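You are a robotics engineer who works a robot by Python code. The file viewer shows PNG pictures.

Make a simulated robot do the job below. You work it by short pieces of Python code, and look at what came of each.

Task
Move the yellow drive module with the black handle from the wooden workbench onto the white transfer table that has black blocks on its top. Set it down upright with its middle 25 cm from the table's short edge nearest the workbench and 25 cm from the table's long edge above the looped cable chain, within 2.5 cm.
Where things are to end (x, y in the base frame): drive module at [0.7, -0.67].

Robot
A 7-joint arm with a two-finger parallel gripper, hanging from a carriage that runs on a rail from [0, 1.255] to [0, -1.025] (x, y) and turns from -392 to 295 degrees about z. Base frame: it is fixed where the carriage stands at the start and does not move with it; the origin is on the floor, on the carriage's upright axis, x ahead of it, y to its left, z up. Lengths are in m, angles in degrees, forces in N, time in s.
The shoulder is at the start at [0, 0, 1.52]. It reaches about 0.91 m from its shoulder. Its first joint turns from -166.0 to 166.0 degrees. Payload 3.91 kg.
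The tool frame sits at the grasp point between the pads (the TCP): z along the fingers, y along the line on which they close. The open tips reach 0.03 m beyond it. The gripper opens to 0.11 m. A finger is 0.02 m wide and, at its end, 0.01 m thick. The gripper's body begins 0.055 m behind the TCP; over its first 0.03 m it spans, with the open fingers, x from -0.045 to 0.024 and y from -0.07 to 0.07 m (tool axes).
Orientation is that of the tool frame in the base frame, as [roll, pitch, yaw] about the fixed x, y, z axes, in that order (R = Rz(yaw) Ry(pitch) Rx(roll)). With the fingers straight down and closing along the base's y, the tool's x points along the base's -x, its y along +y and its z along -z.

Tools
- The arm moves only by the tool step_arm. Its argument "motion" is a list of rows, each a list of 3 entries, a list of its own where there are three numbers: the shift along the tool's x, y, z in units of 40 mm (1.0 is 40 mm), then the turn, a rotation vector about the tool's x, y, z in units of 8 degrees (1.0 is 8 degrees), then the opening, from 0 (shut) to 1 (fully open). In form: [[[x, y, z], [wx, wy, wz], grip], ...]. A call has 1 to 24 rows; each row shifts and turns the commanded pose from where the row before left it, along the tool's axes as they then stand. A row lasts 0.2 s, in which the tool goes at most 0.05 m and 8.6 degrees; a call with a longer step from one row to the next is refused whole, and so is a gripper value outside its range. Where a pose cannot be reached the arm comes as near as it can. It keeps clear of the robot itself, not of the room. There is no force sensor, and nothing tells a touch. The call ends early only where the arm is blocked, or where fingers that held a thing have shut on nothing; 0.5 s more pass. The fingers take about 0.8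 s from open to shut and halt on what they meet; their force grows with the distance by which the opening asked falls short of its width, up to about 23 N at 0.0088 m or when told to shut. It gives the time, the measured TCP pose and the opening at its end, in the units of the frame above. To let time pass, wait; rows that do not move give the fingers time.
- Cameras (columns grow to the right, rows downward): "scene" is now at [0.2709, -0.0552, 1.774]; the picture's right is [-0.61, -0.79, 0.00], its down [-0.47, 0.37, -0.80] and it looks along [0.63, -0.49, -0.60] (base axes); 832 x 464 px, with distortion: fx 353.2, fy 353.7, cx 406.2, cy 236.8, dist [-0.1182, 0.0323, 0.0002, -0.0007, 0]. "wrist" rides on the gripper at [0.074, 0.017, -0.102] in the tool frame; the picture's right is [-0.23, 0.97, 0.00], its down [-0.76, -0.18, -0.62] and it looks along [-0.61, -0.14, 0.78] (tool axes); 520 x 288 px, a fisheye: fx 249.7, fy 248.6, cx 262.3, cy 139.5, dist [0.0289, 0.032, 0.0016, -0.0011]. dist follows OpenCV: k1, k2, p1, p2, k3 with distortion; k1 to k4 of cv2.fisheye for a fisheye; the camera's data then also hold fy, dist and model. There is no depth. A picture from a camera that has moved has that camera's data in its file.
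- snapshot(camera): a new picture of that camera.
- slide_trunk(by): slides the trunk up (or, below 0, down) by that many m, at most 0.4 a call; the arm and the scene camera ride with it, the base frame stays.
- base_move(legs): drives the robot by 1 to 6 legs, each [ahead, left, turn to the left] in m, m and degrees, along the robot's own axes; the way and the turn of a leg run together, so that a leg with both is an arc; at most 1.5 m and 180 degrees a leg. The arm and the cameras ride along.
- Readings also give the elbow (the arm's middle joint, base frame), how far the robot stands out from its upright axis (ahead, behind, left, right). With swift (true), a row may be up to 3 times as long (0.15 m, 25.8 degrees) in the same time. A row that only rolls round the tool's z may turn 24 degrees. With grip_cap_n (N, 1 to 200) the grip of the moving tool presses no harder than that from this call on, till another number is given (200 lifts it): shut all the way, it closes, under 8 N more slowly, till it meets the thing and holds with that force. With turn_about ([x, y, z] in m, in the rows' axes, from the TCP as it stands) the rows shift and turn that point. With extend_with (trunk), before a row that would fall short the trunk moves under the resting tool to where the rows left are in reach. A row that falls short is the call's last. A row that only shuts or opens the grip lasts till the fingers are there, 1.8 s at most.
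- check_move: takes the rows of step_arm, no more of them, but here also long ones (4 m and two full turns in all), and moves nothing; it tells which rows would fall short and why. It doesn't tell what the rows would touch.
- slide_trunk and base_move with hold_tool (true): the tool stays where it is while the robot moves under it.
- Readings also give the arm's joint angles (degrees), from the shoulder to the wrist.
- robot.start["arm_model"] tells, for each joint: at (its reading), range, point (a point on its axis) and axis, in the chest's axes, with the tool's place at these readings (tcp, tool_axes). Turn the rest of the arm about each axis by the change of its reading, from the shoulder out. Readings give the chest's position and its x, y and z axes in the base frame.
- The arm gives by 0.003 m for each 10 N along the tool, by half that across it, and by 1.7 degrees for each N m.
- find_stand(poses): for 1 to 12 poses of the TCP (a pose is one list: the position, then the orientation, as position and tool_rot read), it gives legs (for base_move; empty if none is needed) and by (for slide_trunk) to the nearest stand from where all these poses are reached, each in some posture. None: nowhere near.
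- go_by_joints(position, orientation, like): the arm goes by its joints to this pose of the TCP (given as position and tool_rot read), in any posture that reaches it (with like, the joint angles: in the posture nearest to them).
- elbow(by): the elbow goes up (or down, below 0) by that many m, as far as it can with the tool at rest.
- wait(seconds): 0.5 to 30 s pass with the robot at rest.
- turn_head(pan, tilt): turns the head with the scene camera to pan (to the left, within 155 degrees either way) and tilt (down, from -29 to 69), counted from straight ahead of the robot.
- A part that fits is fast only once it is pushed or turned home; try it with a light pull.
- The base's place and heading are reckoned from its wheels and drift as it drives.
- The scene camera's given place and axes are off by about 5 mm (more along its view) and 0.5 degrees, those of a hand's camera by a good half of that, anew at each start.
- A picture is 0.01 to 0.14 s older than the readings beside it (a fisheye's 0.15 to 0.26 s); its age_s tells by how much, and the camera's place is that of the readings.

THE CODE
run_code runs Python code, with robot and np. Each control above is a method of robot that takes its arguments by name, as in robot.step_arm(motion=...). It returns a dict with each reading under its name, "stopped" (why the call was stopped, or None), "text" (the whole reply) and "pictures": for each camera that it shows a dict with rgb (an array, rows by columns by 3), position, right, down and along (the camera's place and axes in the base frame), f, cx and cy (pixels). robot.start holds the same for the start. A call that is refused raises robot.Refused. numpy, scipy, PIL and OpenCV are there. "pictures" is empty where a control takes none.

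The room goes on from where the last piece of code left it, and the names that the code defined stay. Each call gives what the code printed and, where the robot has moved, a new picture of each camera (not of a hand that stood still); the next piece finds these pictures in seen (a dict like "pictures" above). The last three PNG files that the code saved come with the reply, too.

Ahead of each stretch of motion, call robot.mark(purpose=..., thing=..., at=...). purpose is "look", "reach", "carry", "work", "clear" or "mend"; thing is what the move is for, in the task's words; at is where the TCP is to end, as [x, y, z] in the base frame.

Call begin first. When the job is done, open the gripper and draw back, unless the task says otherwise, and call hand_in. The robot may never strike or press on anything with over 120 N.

Request:
begin()

```text
The code runs in /workdir/runs/start0.
clock: 0.0
position: [0.0021, -0.5252, 1.3604]
tool_rot: [180.0, -0.1, -180.0]
gripper_width: 0.1102
joint angles: [43.4, 89.6, 82.7, 95.2, -90.2, -97.3, -138.6]
elbow: [0.2328, -0.2694, 1.5213]
trunk travel left (down, up): [-0.442, 0.138]
robot x, y, heading: [-0.0023, 0.0015, -0.1]
stands out: [0.336, 0.1, 0.1, 0.595]
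chest position: [0.0004, -0.0006, 1.5197]
chest axes: [[1.0, 0.0, 0.0], [0.0, 1.0, 0.0], [0.0, 0.0, 1.0]]
head pan, tilt: [-37.9, 36.9]
at 0 s; pictures: scene, wrist
```

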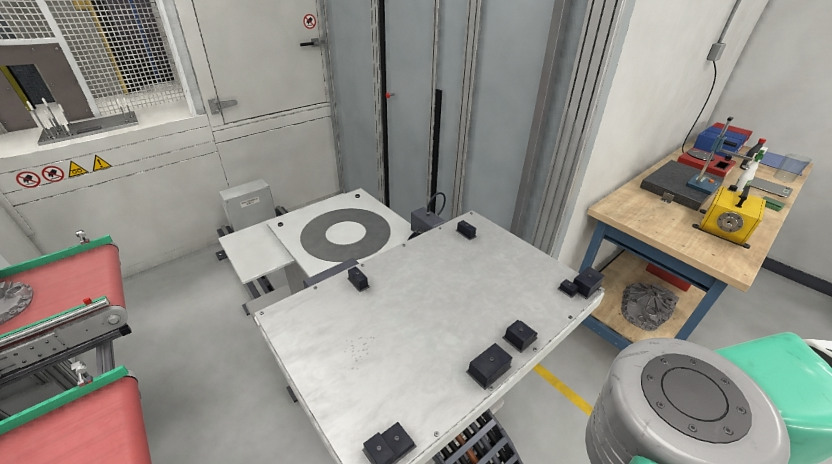

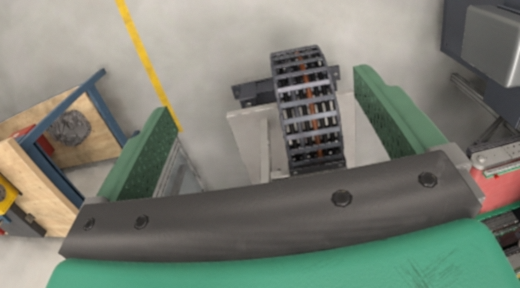

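```python
import numpy as np, cv2
from PIL import Image
s=robot.start
print({k:(v if k not in('pictures',) else None) for k,v in s.items()})
for c,p in s['pictures'].items():
    print(c,{k:v for k,v in p.items() if k!='rgb'})
p=s['pictures']['scene']
def crop(p,box,sc,name):
    im=Image.fromarray(p['rgb']).crop(box)
    im=im.resize((int(im.width*sc),int(im.height*sc)),Image.BICUBIC); im.save(name)
crop(p,(600,100,832,300),5,'a.png')
crop(p,(0,0,832,464),2,'b.png')
```

```text
{'stopped': None, 'text': 'clock: 0.0\nposition: [0.0021, -0.5252, 1.3604]\ntool_rot: [180.0, -0.1, -180.0]\ngripper_width: 0.1102\njoint angles: [43.4, 89.6, 82.7, 95.2, -90.2, -97.3, -138.6]\nelbow: [0.2328, -0.2694, 1.5213]\ntrunk travel left (down, up): [-0.442, 0.138]\nrobot x, y, heading: [-0.0023, 0.0015, -0.1]\nstands out: [0.336, 0.1, 0.1, 0.595]\nchest position: [0.0004, -0.0006, 1.5197]\nchest axes: [[1.0, 0.0, 0.0], [0.0, 1.0, 0.0], [0.0, 0.0, 1.0]]\nhead pan, tilt: [-37.9, 36.9]', 'clock': 0.0, 'position': [0.0021, -0.5252, 1.3604], 'tool_rot': [180.0, -0.1, -180.0], 'gripper_width': 0.1102, 'joint angles': [43.4, 89.6, 82.7, 95.2, -90.2, -97.3, -138.6], 'elbow': [0.2328, -0.2694, 1.5213], 'trunk travel left (down, up)': [-0.442, 0.138], 'robot x, y, heading': [-0.0023, 0.0015, -0.1], 'stands out': [0.336, 0.1, 0.1, 0.595], 'chest position': [0.0004, -0.0006, 1.5197], 'chest axes': [[1.0, 0.0, 0.0], [0.0, 1.0, 0.0], [0.0, 0.0, 1.0]], 'head pan, tilt': [-37.9, 36.9], 'pictures': None, 'arm_model': {'at': [43.38, 89.56, 82.72, 95.23, -90.22, -97.28, -138.6], 'range': [[-164.0, 164.0], [-66.0, 124.0], [-147.0, 147.0], [2.0, 147.0], [-164.0, 164.0], [-115.0, 115.0], [-172.0, 172.0]], 'point': [[0.0, 0.0, 0.1028], [0.0, 0.0, 0.0], [0.0775, -0.0733, -0.0008], [0.2329, -0.2713, 0.002], [0.1757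, -0.3718, 0.0161], [0.0015, -0.5254, 0.0458], [0.0015, -0.5254, -0.0242]], 'axis': [[0.0, 0.0, -1.0], [-0.6869, -0.7268, 0.0], [0.7267, -0.6869, -0.0077], [-0.0926, -0.0868, -0.9919], [-0.744, -0.656, 0.1268], [-0.6614, 0.7501, 0.0001], [-0.0001, 0.0, -1.0]], 'slides': [False, False, False, False, False, False, False], 'tcp': [0.0015, -0.5254, -0.1592], 'tool_axes': [[-1.0, 0.0, 0.0001], [0.0, 1.0, 0.0], [-0.0001, 0.0, -1.0]]}}
scene {'position': array([ 0.2709, -0.0552,  1.774 ]), 'right': array([-0.6144, -0.789 ,  0.    ]), 'down': array([-0.4733,  0.3685, -0.8001]), 'along': array([ 0.6313, -0.4916, -0.5998]), 'f': 353.2, 'cx': 406.2, 'cy': 236.8, 'fy': 353.7, 'dist': array([-0.1182,  0.0323,  0.0002, -0.0007,  0.    ]), 'model': 'radial', 'age_s': 0.048}
wrist {'position': array([-0.0729, -0.5081,  1.463 ]), 'right': array([2.282e-01, 9.736e-01, 5.000e-04]), 'down': array([ 0.7616, -0.1789,  0.6229]), 'along': array([ 0.6065, -0.1418, -0.7824]), 'f': 249.7, 'cx': 262.3, 'cy': 139.5, 'fy': 248.6, 'dist': array([ 0.0289,  0.032 ,  0.0016, -0.0011]), 'model': 'fisheye', 'age_s': 0.203}
at 0 s; pictures: a.png, b.png
```

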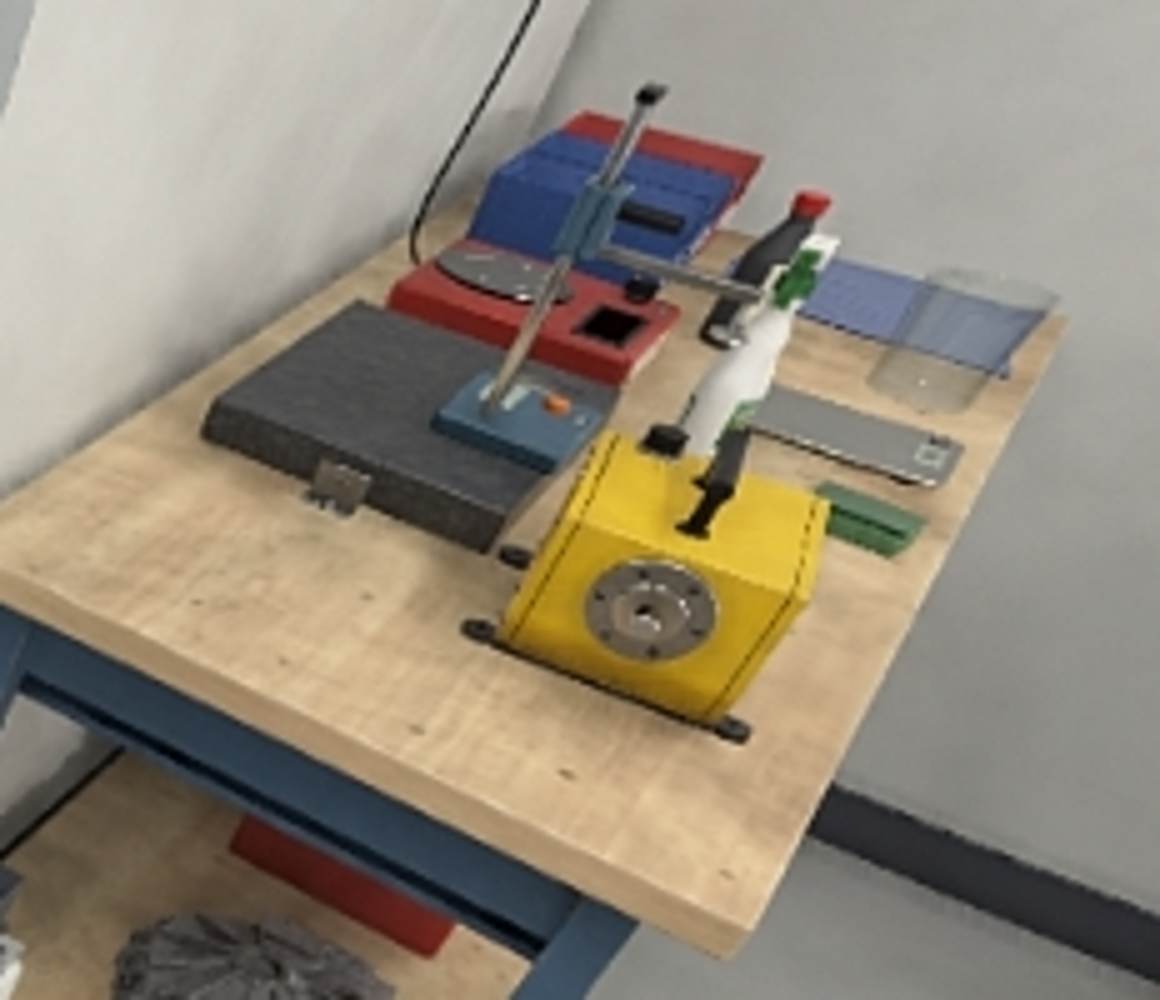

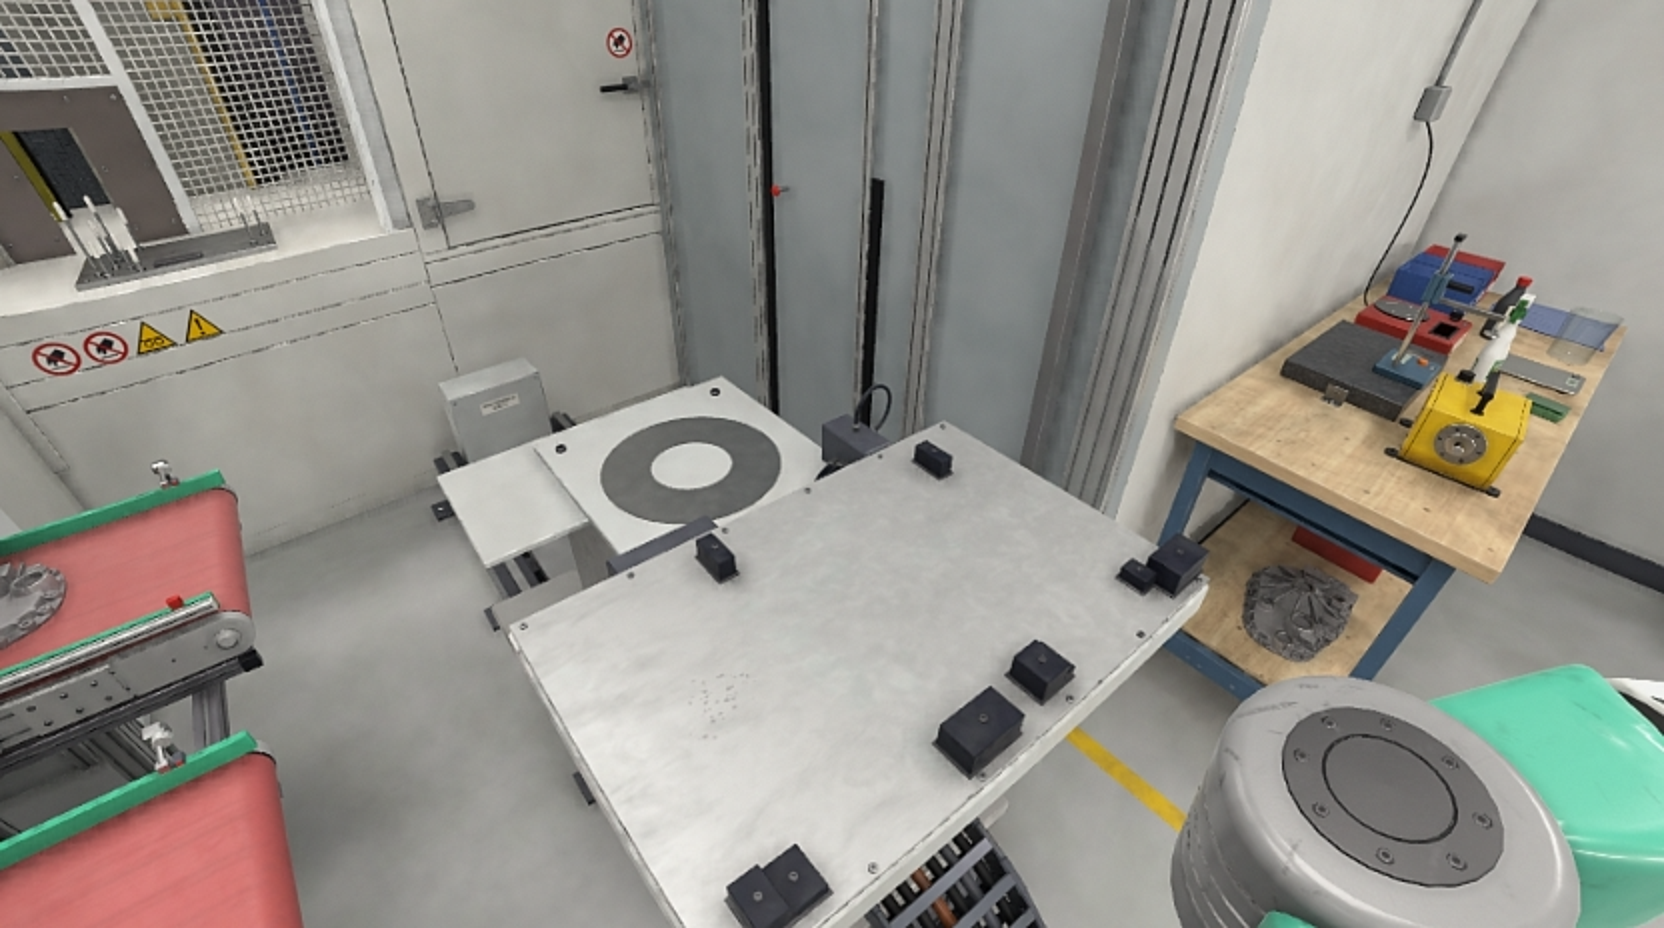

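```python
from scipy.spatial.transform import Rotation as Rot
def K(p): return np.array([[p['f'],0,p['cx']],[0,p['fy'],p['cy']],[0,0,1.]])
def Rc(p): return np.array([p['right'],p['down'],p['along']]).T
def ray(p,uv):
    pt=np.array(uv,float).reshape(-1,1,2)
    if p['model']=='fisheye': n=cv2.fisheye.undistortPoints(pt,K(p),np.array(p['dist'],float))
    else: n=cv2.undistortPointsIter(pt,K(p),np.array(p['dist'],float),None,None,(3,100,1e-9))
    n=n.reshape(-1,2); d=np.c_[n,np.ones(len(n))]@Rc(p).T
    d/=np.linalg.norm(d,axis=1)[:,None]
    return d.squeeze()
def onz(p,uv,z):
    d=ray(p,uv); o=np.array(p['position']); return o+d*((z-o[2])/d[...,2])[...,None]
def proj(p,X):
    X=np.array(X,float).reshape(-1,3); c=(X-p['position'])@Rc(p)
    if p['model']=='fisheye': uv,_=cv2.fisheye.projectPoints(c.reshape(-1,1,3),np.zeros(3),np.zeros(3),K(p),np.array(p['dist'],float))
    else: uv,_=cv2.projectPoints(c,np.zeros(3),np.zeros(3),K(p),np.array(p['dist'],float))
    return uv.reshape(-1,2).squeeze()
def tri(obs):
    A=np.zeros((3,3));b=np.zeros(3)
    for p,uv in obs:
        d=ray(p,uv);M=np.eye(3)-np.outer(d,d);A+=M;b+=M@p['position']
    X=np.linalg.solve(A,b)
    return X,[np.round(proj(p,X)-uv,1) for p,uv in obs]
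np.set_printoptions(precision=4,suppress=True)
S0=s['pictures']['scene'];W0=s['pictures']['wrist']
for z in (0.7,0.8,0.85,0.9,0.95,1.0):
    print(z,onz(S0,[(254,314),(472,210),(604,290)],z).round(3).tolist(), 'bench',onz(S0,[(588,209),(749,286),(813,163),(696,226),(747,247)],z).round(3).tolist())
crop(W0,(0,0,520,288),3,'a.png')
```

```text
0.7 [[1.37, -0.138, 0.7], [1.372, -1.385, 0.7], [0.565, -1.38, 0.7]] bench [[0.959, -1.946, 0.7], [0.12, -1.961, 0.7], [0.132, -4.226, 0.7], [0.462, -2.31, 0.7], [0.205, -2.325, 0.7]]
0.8 [[1.267, -0.13, 0.8], [1.269, -1.262, 0.8], [0.538, -1.256, 0.8]] bench [[0.895, -1.77, 0.8], [0.134, -1.784, 0.8], [0.145, -3.838, 0.8], [0.444, -2.1, 0.8], [0.211, -2.114, 0.8]]
0.85 [[1.216, -0.126, 0.85], [1.218, -1.2, 0.85], [0.524, -1.195, 0.85]] bench [[0.863, -1.682, 0.85], [0.141, -1.695, 0.85], [0.151, -3.644, 0.85], [0.435, -1.995, 0.85], [0.214, -2.008, 0.85]]
0.9 [[1.165, -0.122, 0.9], [1.167, -1.138, 0.9], [0.511, -1.133, 0.9]] bench [[0.831, -1.594, 0.9], [0.148, -1.606, 0.9], [0.158, -3.449, 0.9], [0.426, -1.89, 0.9], [0.217, -1.902, 0.9]]
0.95 [[1.114, -0.119, 0.95], [1.115, -1.076, 0.95], [0.497, -1.071, 0.95]] bench [[0.799, -1.506, 0.95], [0.155, -1.518, 0.95], [0.164, -3.255, 0.95], [0.418, -1.785, 0.95], [0.22, -1.797, 0.95]]
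1.0 [[1.063, -0.115, 1.0], [1.064, -1.014, 1.0], [0.483, -1.01, 1.0]] bench [[0.767, -1.418, 1.0], [0.162, -1.429, 1.0], [0.171, -3.061, 1.0], [0.409, -1.68, 1.0], [0.223, -1.691, 1.0]]
at 0 s; pictures: a.png
```

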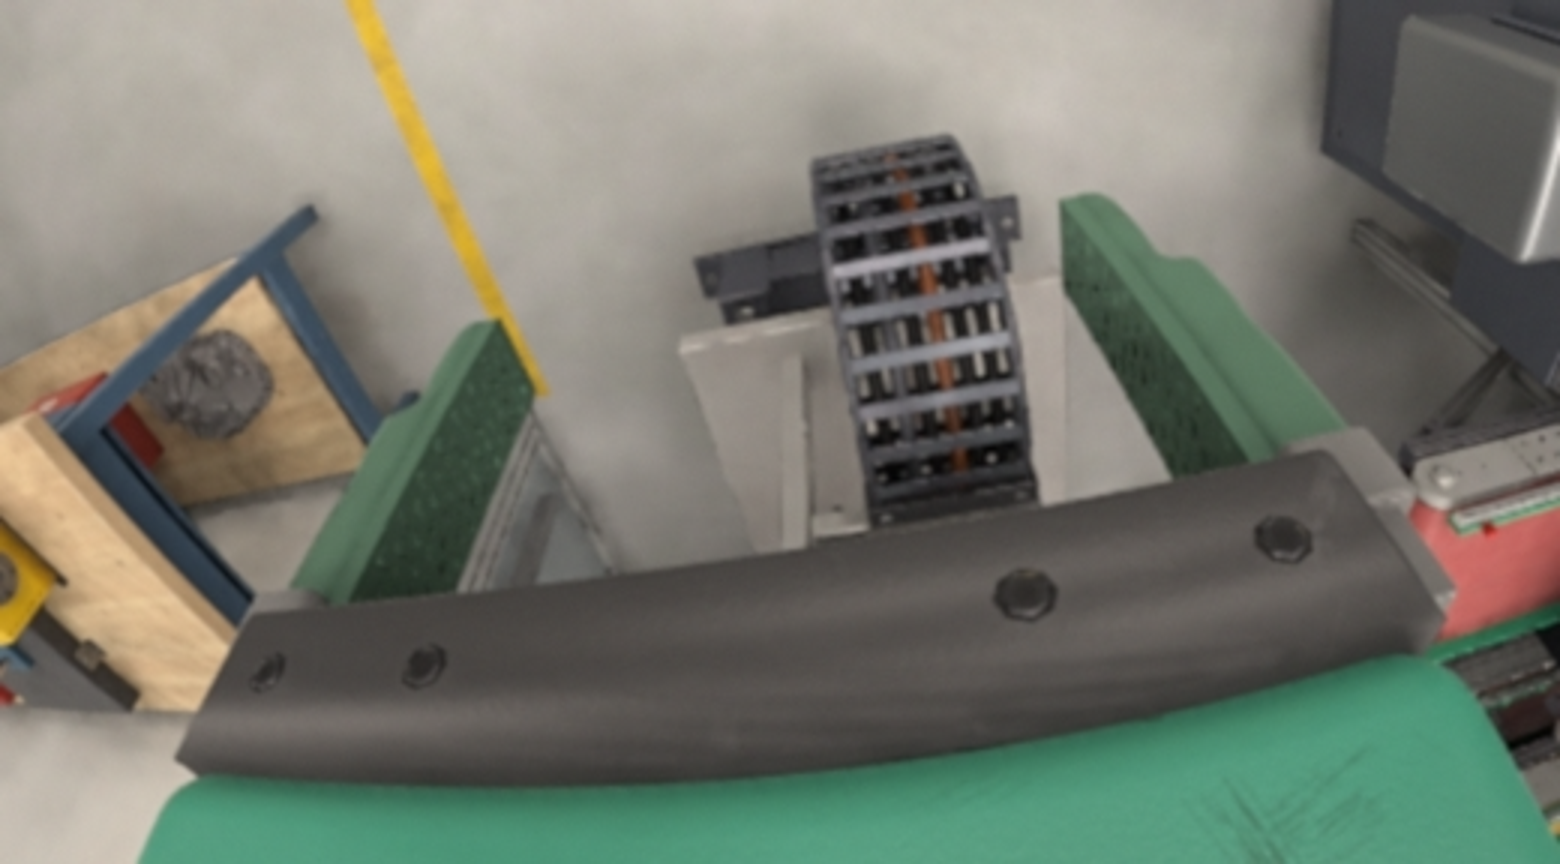

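```python
from PIL import ImageDraw
def crop(p,box,sc,name,pts=None,grid=10):
    im=Image.fromarray(p['rgb']).crop(box)
    im=im.resize((int(im.width*sc),int(im.height*sc)),Image.BICUBIC)
    d=ImageDraw.Draw(im)
    if grid:
        for u in range(-(-box[0]//grid)*grid,box[2],grid):
            x=(u-box[0]+.5)*sc; d.line([(x,0),(x,8)],fill=(255,0,0)); d.text((x+2,8),str(u),fill=(255,0,0))
        for v in range(-(-box[1]//grid)*grid,box[3],grid):
            y=(v-box[1]+.5)*sc; d.line([(0,y),(8,y)],fill=(255,0,0)); d.text((10,y-5),str(v),fill=(255,0,0))
        for u in range(-(-box[0]//grid)*grid,box[2],grid):
            for v in range(-(-box[1]//grid)*grid,box[3],grid):
                x=(u-box[0]+.5)*sc;y=(v-box[1]+.5)*sc; d.ellipse([x-1,y-1,x+1,y+1],fill=(0,255,255))
    if pts is not None:
        for u,v in np.array(pts).reshape(-1,2):
            x=(u-box[0]+.5)*sc;y=(v-box[1]+.5)*sc; d.ellipse([x-3,y-3,x+3,y+3],outline=(255,0,255))
    im.save(name)
crop(W0,(0,50,150,250),6,'a.png')
crop(S0,(680,170,790,300),9,'b.png')
print(robot.find_stand(poses=[[0.3,-1.75,1.15,180,0,180]]))
print(robot.find_stand(poses=[[0.7,-0.67,1.28,180,0,180]]))
```

```text
{'stopped': None, 'text': 'legs: None\nby: None', 'legs': None, 'by': None, 'pictures': {}}
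{'stopped': None, 'text': 'legs: None\nby: None', 'legs': None, 'by': None, 'pictures': {}}
at 0 s; pictures: scene, wrist, a.png, b.png
```

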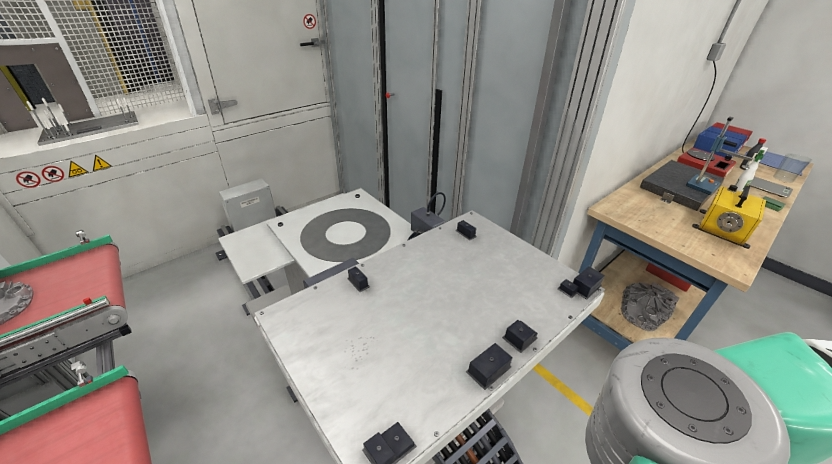

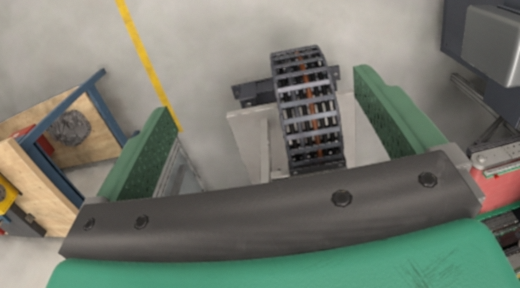

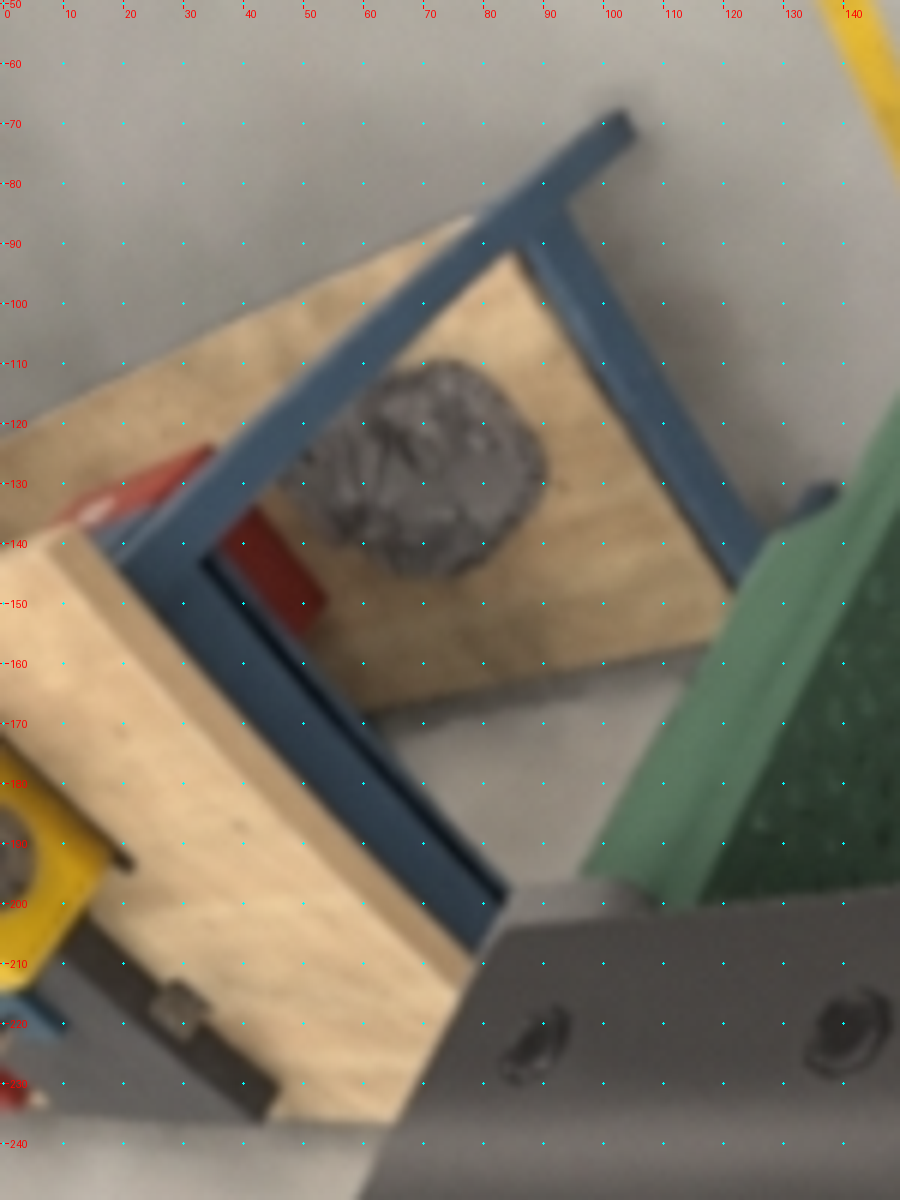

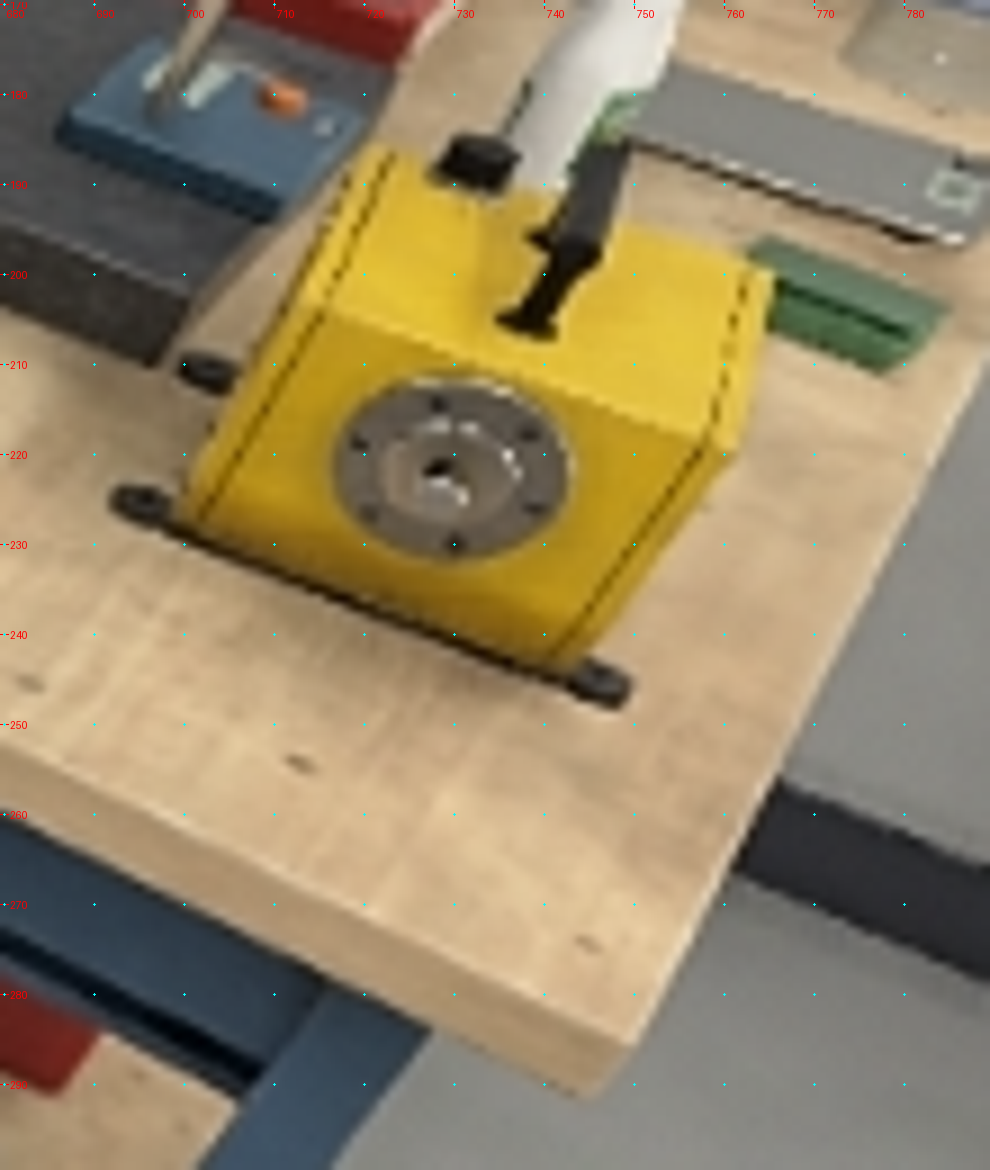

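```python
print('corner',tri([(S0,(750,285.5)),(W0,(6.5,140.5))]))
print('corner low',tri([(S0,(745,291.5)),(W0,(12.5,138))]))
print('foot',tri([(S0,(692,225.5)),(W0,(21,194))]))
print('knot',tri([(S0,(712.8,254.3)),(W0,(20,171.5))]))
print('knot2',tri([(S0,(682.8,245.2)),(W0,(39.5,187))]))
am=s['arm_model']
P=np.array(am['point']);A=np.array(am['axis'])
print(np.linalg.norm(P[3]-P[1]),np.linalg.norm(P[5]-P[3]),np.linalg.norm(np.array(am['tcp'])-P[5]))
```

```text
corner (array([ 0.1389, -1.688 ,  0.8665]), [array([ 1.7, -1.4]), array([ 1.6, -0.8])])
corner low (array([ 0.1424, -1.6493,  0.8555]), [array([ 1.7, -1.5]), array([ 1.6, -0.9])])
foot (array([ 0.4432, -1.9495,  0.8801]), [array([ 2.3, -2. ]), array([ 2.2, -1.2])])
knot (array([ 0.304 , -1.7709,  0.8779]), [array([ 1.6, -1.4]), array([ 1.5, -0.9])])
knot2 (array([ 0.4185, -1.7321,  0.8767]), [array([ 1.5, -1.5]), array([ 1.5, -1. ])])
0.357561323411803 0.34645520633986726 0.20500000000000002
at 0 s; pictures: none, as the robot has not moved
```

```python
print(onz(W0,[(103,68),(105.5,72),(139,130.5)],0))
def rpy(R): return Rot.from_matrix(R).as_euler('xyz',degrees=True).tolist()
def toolR(az,tilt,flip=False):
    # fingers tilted from straight down towards azimuth az; flip False: tool x toward az (camera on far/top side)
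    a=np.radians(az);t=np.radians(tilt)
    h=np.array([np.cos(a),np.sin(a),0]);z=h*np.sin(t)+np.array([0,0,-np.cos(t)])
    x=h*np.cos(t)+np.array([0,0,np.sin(t)])
    if flip:x=-x
    return np.array([x,np.cross(z,x),z]).T
for y in (-1.6,-1.7,-1.8,-1.85,-1.9):
    for t in (0,30,60,90):
        r=robot.find_stand(poses=[[0.3,y,1.15]+rpy(toolR(-90,t))]); print(y,t,r['legs'],r['by'])
```

```text
[[ 0.193  -1.699   0.    ]
 [ 0.2264 -1.6959  0.    ]
 [ 0.7522 -1.6932 -0.    ]]
-1.6 0 [[0.0003, -1.0216, 0.0]] -0.1
-1.6 30 [[0.0003, -1.0216, 0.0]] -0.2
-1.6 60 [[0.0003, -0.9747, 0.0]] -0.1
solution.py:74: UserWarning: Gimbal lock detected. Setting third angle to zero since it is not possible to uniquely determine all angles.
-1.6 90 [[0.0003, -1.0216, 0.0]] -0.1
-1.7 0 None None
-1.7 30 [[0.0003, -1.0216, 0.0]] -0.2
-1.7 60 [[0.0003, -1.0216, 0.0]] -0.2
-1.7 90 [[0.0003, -1.0216, 0.0]] -0.3
-1.8 0 None None
-1.8 30 None None
-1.8 60 None None
-1.8 90 [[0.0003, -1.0216, 0.0]] -0.3
-1.85 0 None None
-1.85 30 None None
-1.85 60 None None
-1.85 90 None None
-1.9 0 None None
-1.9 30 None None
-1.9 60 None None
-1.9 90 None None
at 0 s; pictures: scene, wrist
```

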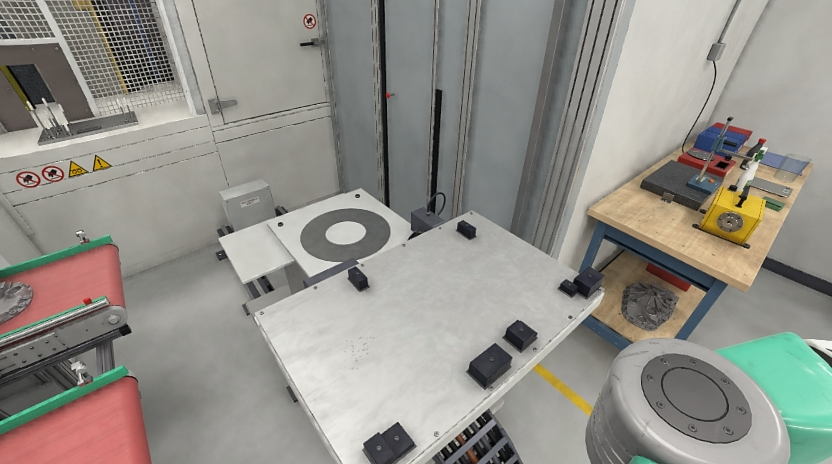

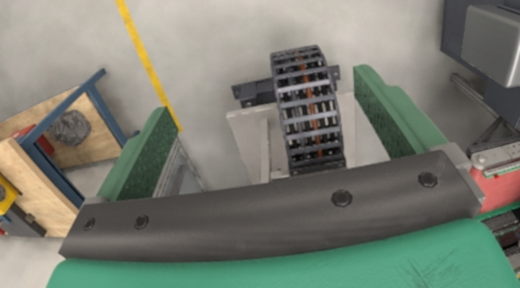

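```python
print(onz(S0,[(540,370),(588,409)],0)); print(onz(W0,[(121,2),(177,124)],0))
for uv in [(660,338),(700,343),(730,345),(790,331)]:
    d=ray(S0,uv);print(uv,d/-d[1])
print(robot.start['text'])
print([m for m in dir(robot) if not m.startswith('_')])
```

```text
[[ 0.6718 -1.3348  0.    ]
 [ 0.3609 -1.3381  0.    ]]
[[-0.1544 -1.3523  0.    ]
 [ 0.7739 -1.3533  0.    ]]
(660, 338) [ 0.0129 -1.     -0.8564]
(700, 343) [-0.075  -1.     -0.7924]
(730, 345) [-0.1292 -1.     -0.7457]
(790, 331) [-0.1926 -1.     -0.624 ]
clock: 0.0
position: [0.0021, -0.5252, 1.3604]
tool_rot: [180.0, -0.1, -180.0]
gripper_width: 0.1102
joint angles: [43.4, 89.6, 82.7, 95.2, -90.2, -97.3, -138.6]
elbow: [0.2328, -0.2694, 1.5213]
trunk travel left (down, up): [-0.442, 0.138]
robot x, y, heading: [-0.0023, 0.0015, -0.1]
stands out: [0.336, 0.1, 0.1, 0.595]
chest position: [0.0004, -0.0006, 1.5197]
chest axes: [[1.0, 0.0, 0.0], [0.0, 1.0, 0.0], [0.0, 0.0, 1.0]]
head pan, tilt: [-37.9, 36.9]
['Refused', 'start']
at 0 s; pictures: none, as the robot has not moved
```

```python
robot.mark(purpose="look",thing="yellow drive module",at=[0.002,-0.525,1.36])
r=robot.turn_head(pan=-70,tilt=35); print(r['text'])
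S1=robot.snapshot(camera='scene')['pictures']['scene']
print({k:v for k,v in S1.items() if k!='rgb'})
crop(S1,(0,0,832,464),2,'b.png',grid=0)
```

```text
clock: 1.4
position: [0.0021, -0.5252, 1.3604]
tool_rot: [180.0, -0.1, -180.0]
gripper_width: 0.1102
joint angles: [43.4, 89.6, 82.7, 95.2, -90.2, -97.3, -138.6]
elbow: [0.2328, -0.2694, 1.5213]
trunk travel left (down, up): [-0.442, 0.138]
robot x, y, heading: [-0.0023, 0.0015, -0.1]
stands out: [0.319, 0.1, 0.1, 0.595]
chest position: [0.0004, -0.0006, 1.5197]
chest axes: [[1.0, 0.0, 0.0], [0.0, 1.0, 0.0], [0.0, 0.0, 1.0]]
head pan, tilt: [-69.9, 35.0]
{'position': array([ 0.2313, -0.0854,  1.777 ]), 'right': array([-0.9391, -0.3436,  0.    ]), 'down': array([-0.1971,  0.5386, -0.8192]), 'along': array([ 0.2815, -0.7693, -0.5735]), 'f': 353.2, 'cx': 406.2, 'cy': 236.8, 'fy': 353.7, 'dist': array([-0.1182,  0.0323,  0.0002, -0.0007,  0.    ]), 'model': 'radial', 'age_s': 0.019}
at 1 s; pictures: scene, wrist, b.png
```

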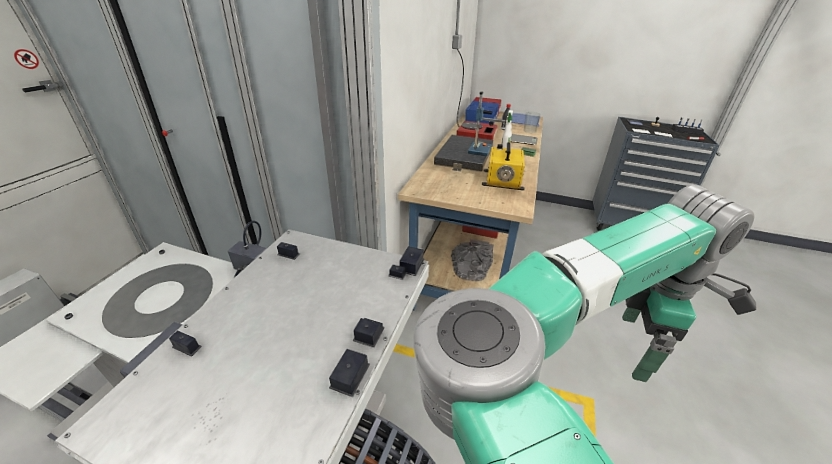

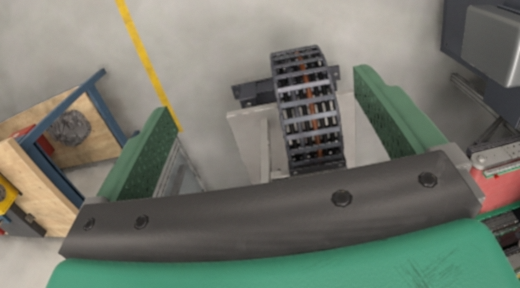

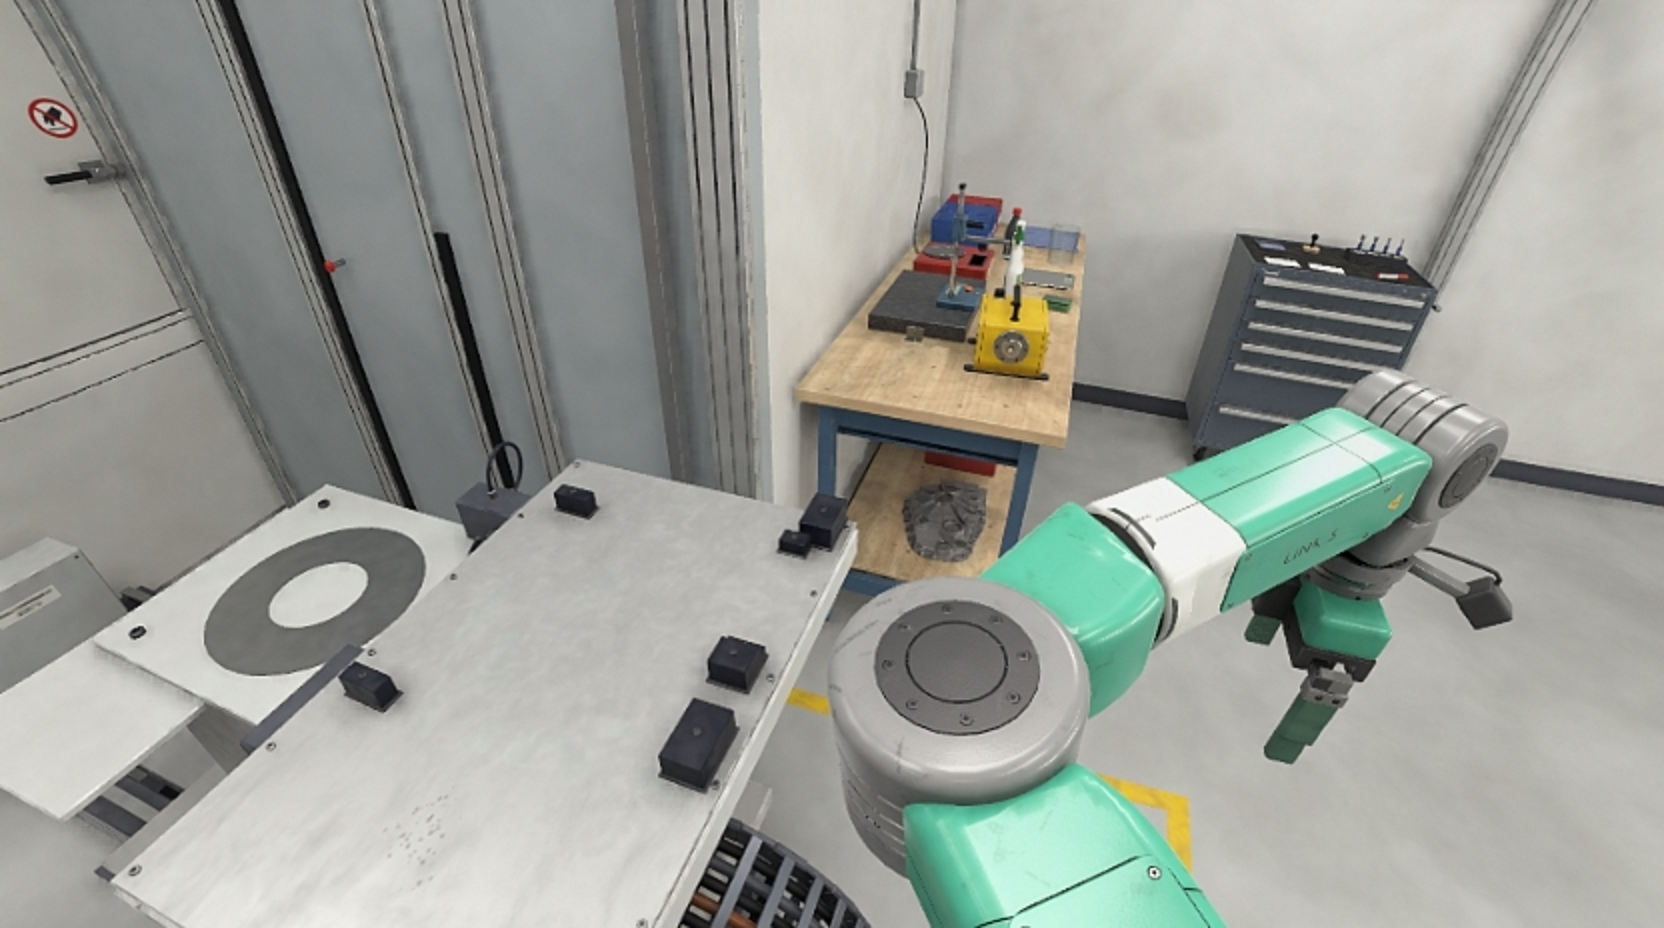

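```python
def snap(cam='scene',n=1):
    ps=[robot.snapshot(camera=cam)['pictures'][cam] for _ in range(n)]
    p=dict(ps[-1]);p['rgb']=np.mean([q['rgb'] for q in ps],0).round().astype(np.uint8);return p
S1=snap(n=3)
robot.mark(purpose="reach",thing="yellow drive module",at=[0.002,-1.125,1.36])
r=robot.base_move(legs=[[0,-0.6,0]]); print(r['text'])
S2=snap(n=3);W2=snap('wrist',3)
print(S2['position'])
crop(S1,(390,80,560,240),7,'a.png')
crop(S2,(340,110,580,310),6,'b.png')
```

```text
clock: 4.8
position: [0.0009, -1.1173, 1.3615]
tool_rot: [180.0, 0.0, 179.8]
gripper_width: 0.1102
joint angles: [43.4, 89.6, 82.7, 95.2, -90.2, -97.3, -138.6]
elbow: [0.2328, -0.864, 1.5224]
trunk travel left (down, up): [-0.442, 0.138]
robot x, y, heading: [0.0001, -0.5898, -0.1]
stands out: [0.319, 0.1, 0.1, 0.595]
chest position: [-0.0004, -0.5926, 1.5205]
chest axes: [[1.0, -0.003, 0.0], [0.003, 1.0, 0.0], [0.0, 0.0, 1.0]]
head pan, tilt: [-69.9, 35.0]
[ 0.2315 -0.6785  1.777 ]
at 5 s; pictures: scene, wrist, a.png, b.png
```

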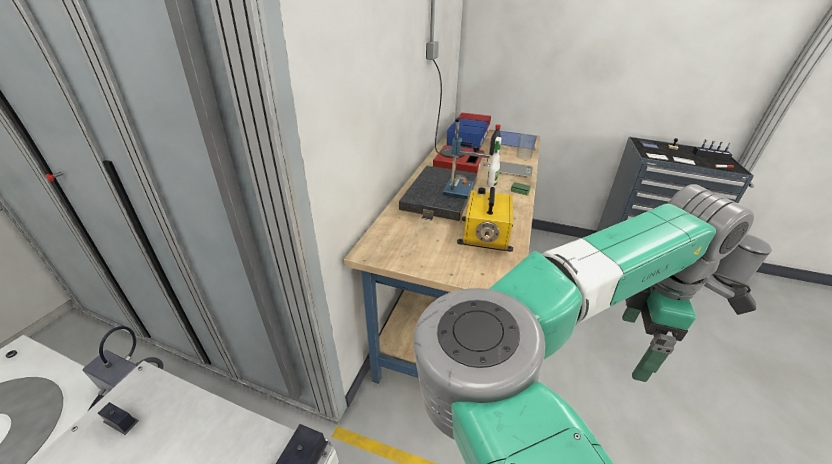

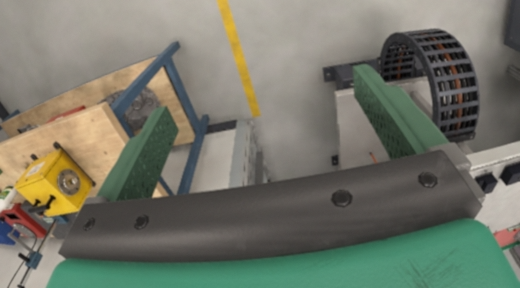

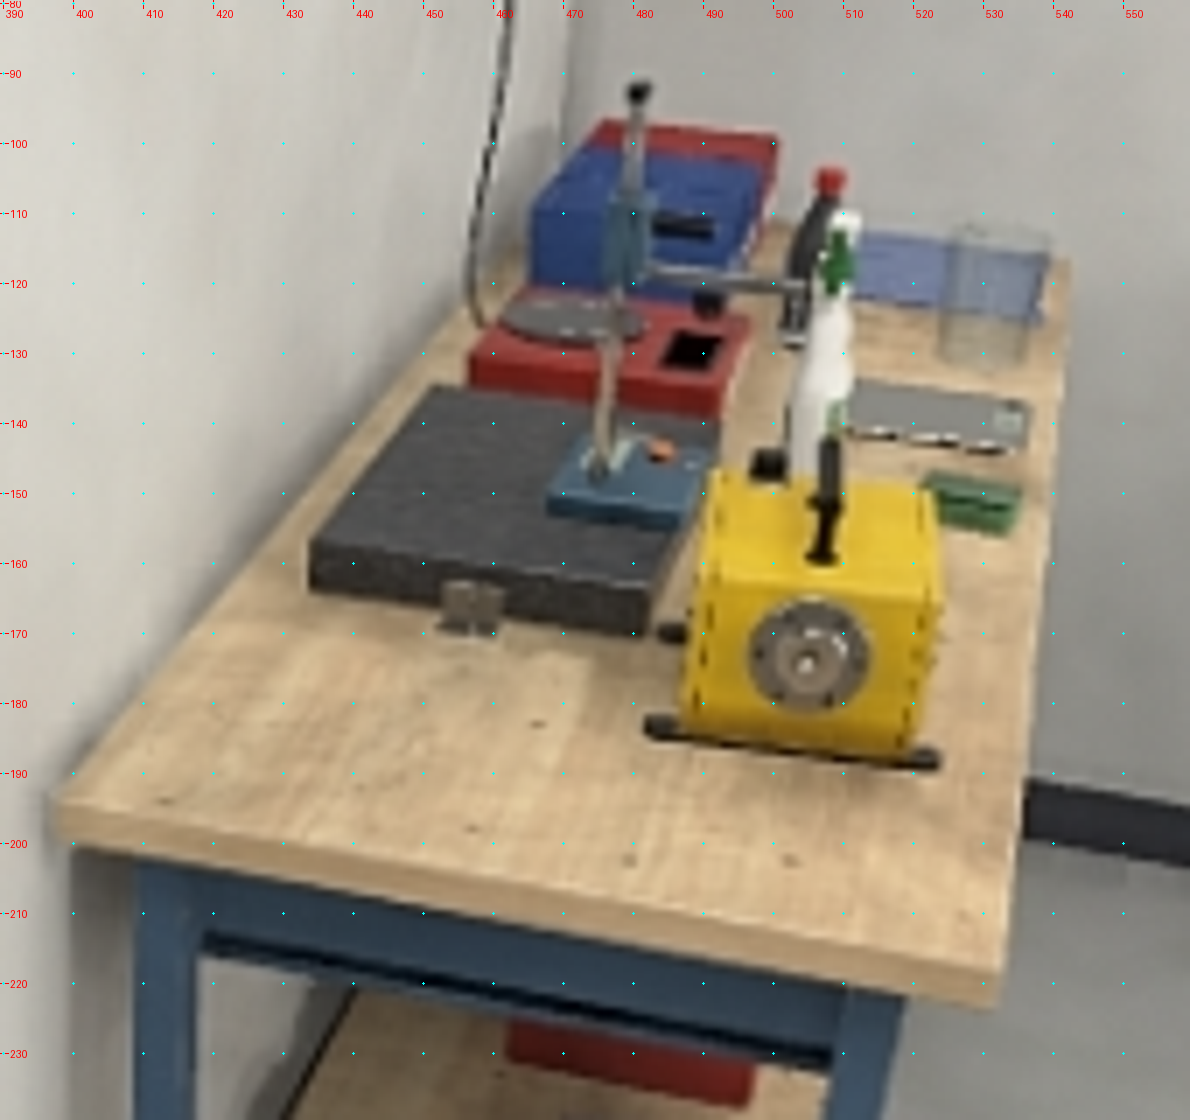

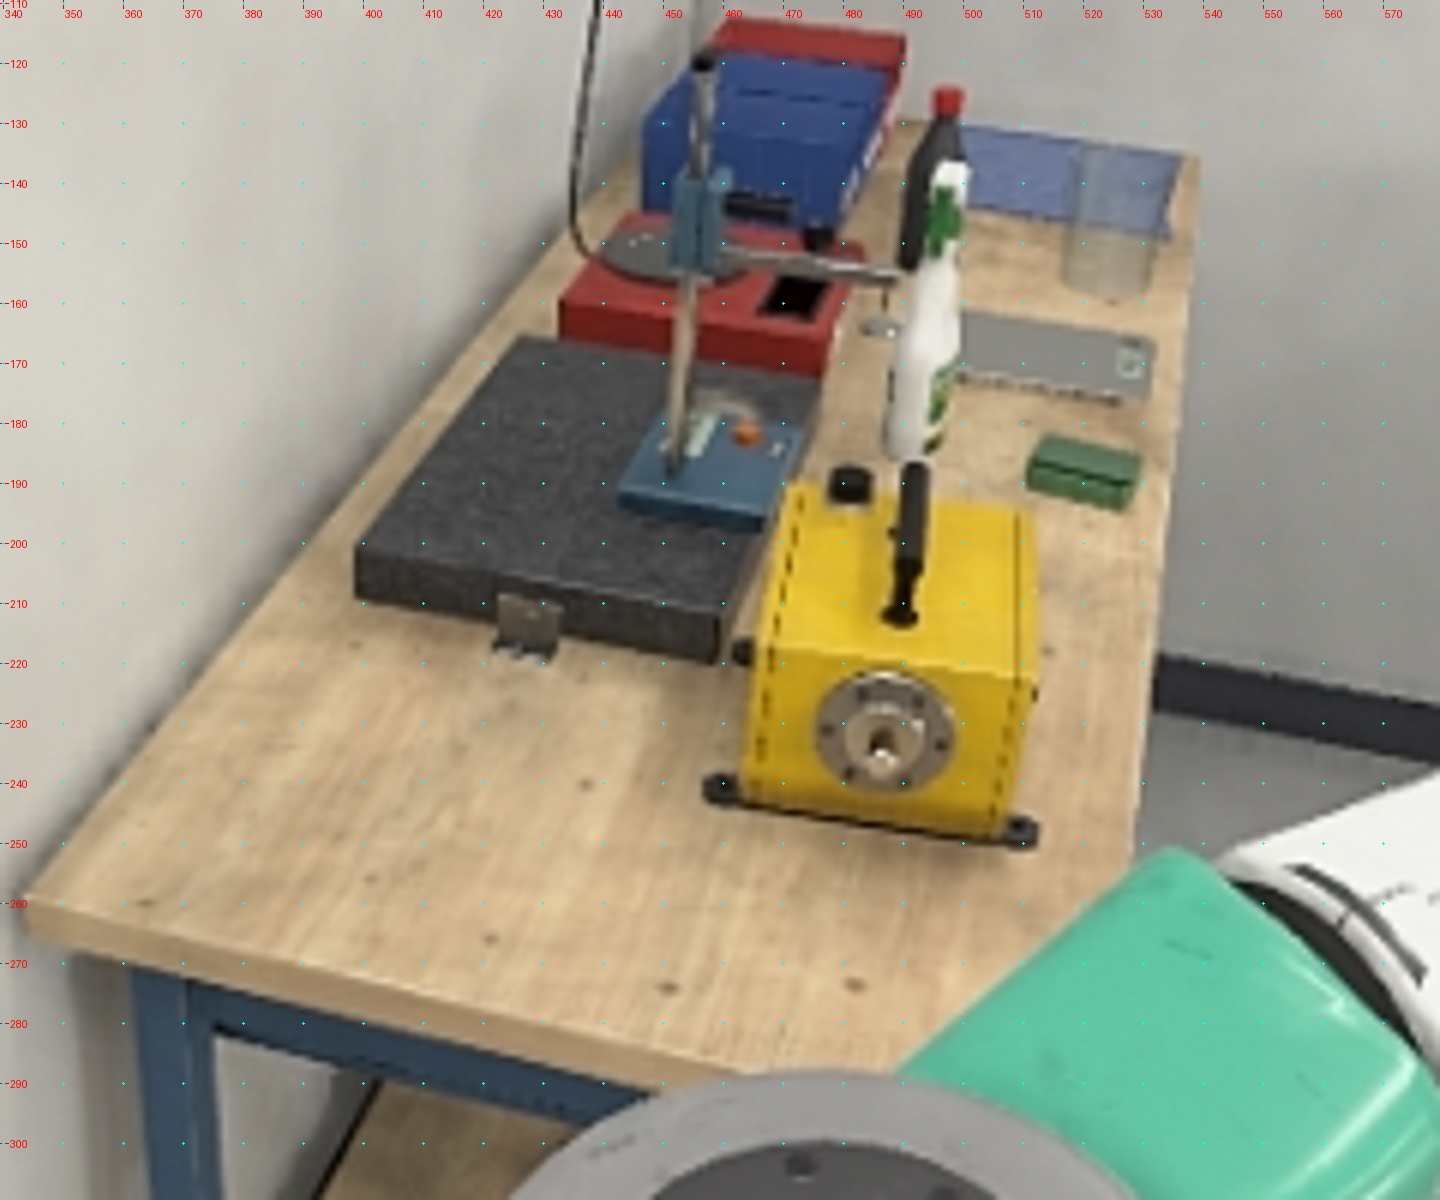

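```python
M={'knot':[(S0,(712.8,254.3)),(S1,(502.5,202.5)),(S2,(482,273.7))],
'knot2':[(S0,(682.8,245.2)),(S1,(479.5,202.5)),(S2,(451,274.2))],
'footL':[(S0,(695,225)),(S1,(484,183.3)),(S2,(459.7,240.7))],
'footR':[(S0,(746.3,245.3)),(S1,(521.5,187.8)),(S2,(509.5,247.8))],
'footLB':[(S0,(702.7,210.8)),(S1,(485.7,170)),(S2,(464,218))],
'postF':[(S0,(738,205.2)),(S1,(506.8,158.7)),(S2,(489.5,212))],
'barF':[(S0,(743.7,198)),(S1,(507.7,151.3)),(S2,(490.7,203.7))],
'barB':[(S0,(747,186)),(S1,(508,143)),(S2,(492,187.5))],
'knob':[(S0,(732.7,187.5)),(S1,(499,146)),(S2,(481.2,190.3))]}
for k,o in M.items(): print(k,tri(o))
crop(W2,(0,120,120,240),9,'a.png')
crop(S2,(450,175,525,260),13,'b.png')
crop(S2,(0,320,380,464),4,'c.png',grid=20)
```

```text
knot (array([ 0.3065, -1.7454,  0.883 ]), [array([-0.1, -0.3]), array([0.1, 0.2]), array([0., 0.])])
knot2 (array([ 0.419 , -1.7005,  0.8845]), [array([-0.2, -0.3]), array([0.2, 0.1]), array([-0.,  0.])])
footL (array([ 0.4355, -1.9245,  0.8873]), [array([ 0. , -0.2]), array([-0.1,  0.1]), array([0.2, 0.1])])
footR (array([ 0.2242, -1.9475,  0.8862]), [array([-0.5, -0.6]), array([0.5, 0.3]), array([-0. ,  0.1])])
footLB (array([ 0.4562, -2.117 ,  0.8845]), [array([-0.4, -0.6]), array([0.1, 0.1]), array([0.5, 0.3])])
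postF (array([ 0.3309, -1.942 ,  1.0444]), [array([-0. , -0.4]), array([0.2, 0.3]), array([-0.2, -0. ])])
barF (array([ 0.3295, -1.929 ,  1.0895]), [array([-0.4, -1.1]), array([0.6, 0.7]), array([-0.1,  0.1])])
barB (array([ 0.3457, -2.0777,  1.0871]), [array([-0.4, -0. ]), array([ 0.2, -0.1]), array([0. , 0.1])])
knob (array([ 0.3937, -2.1063,  1.0507]), [array([-0.5, -0.4]), array([0.5, 0.2]), array([-0.1,  0.1])])
at 5 s; pictures: a.png, b.png, c.png
```

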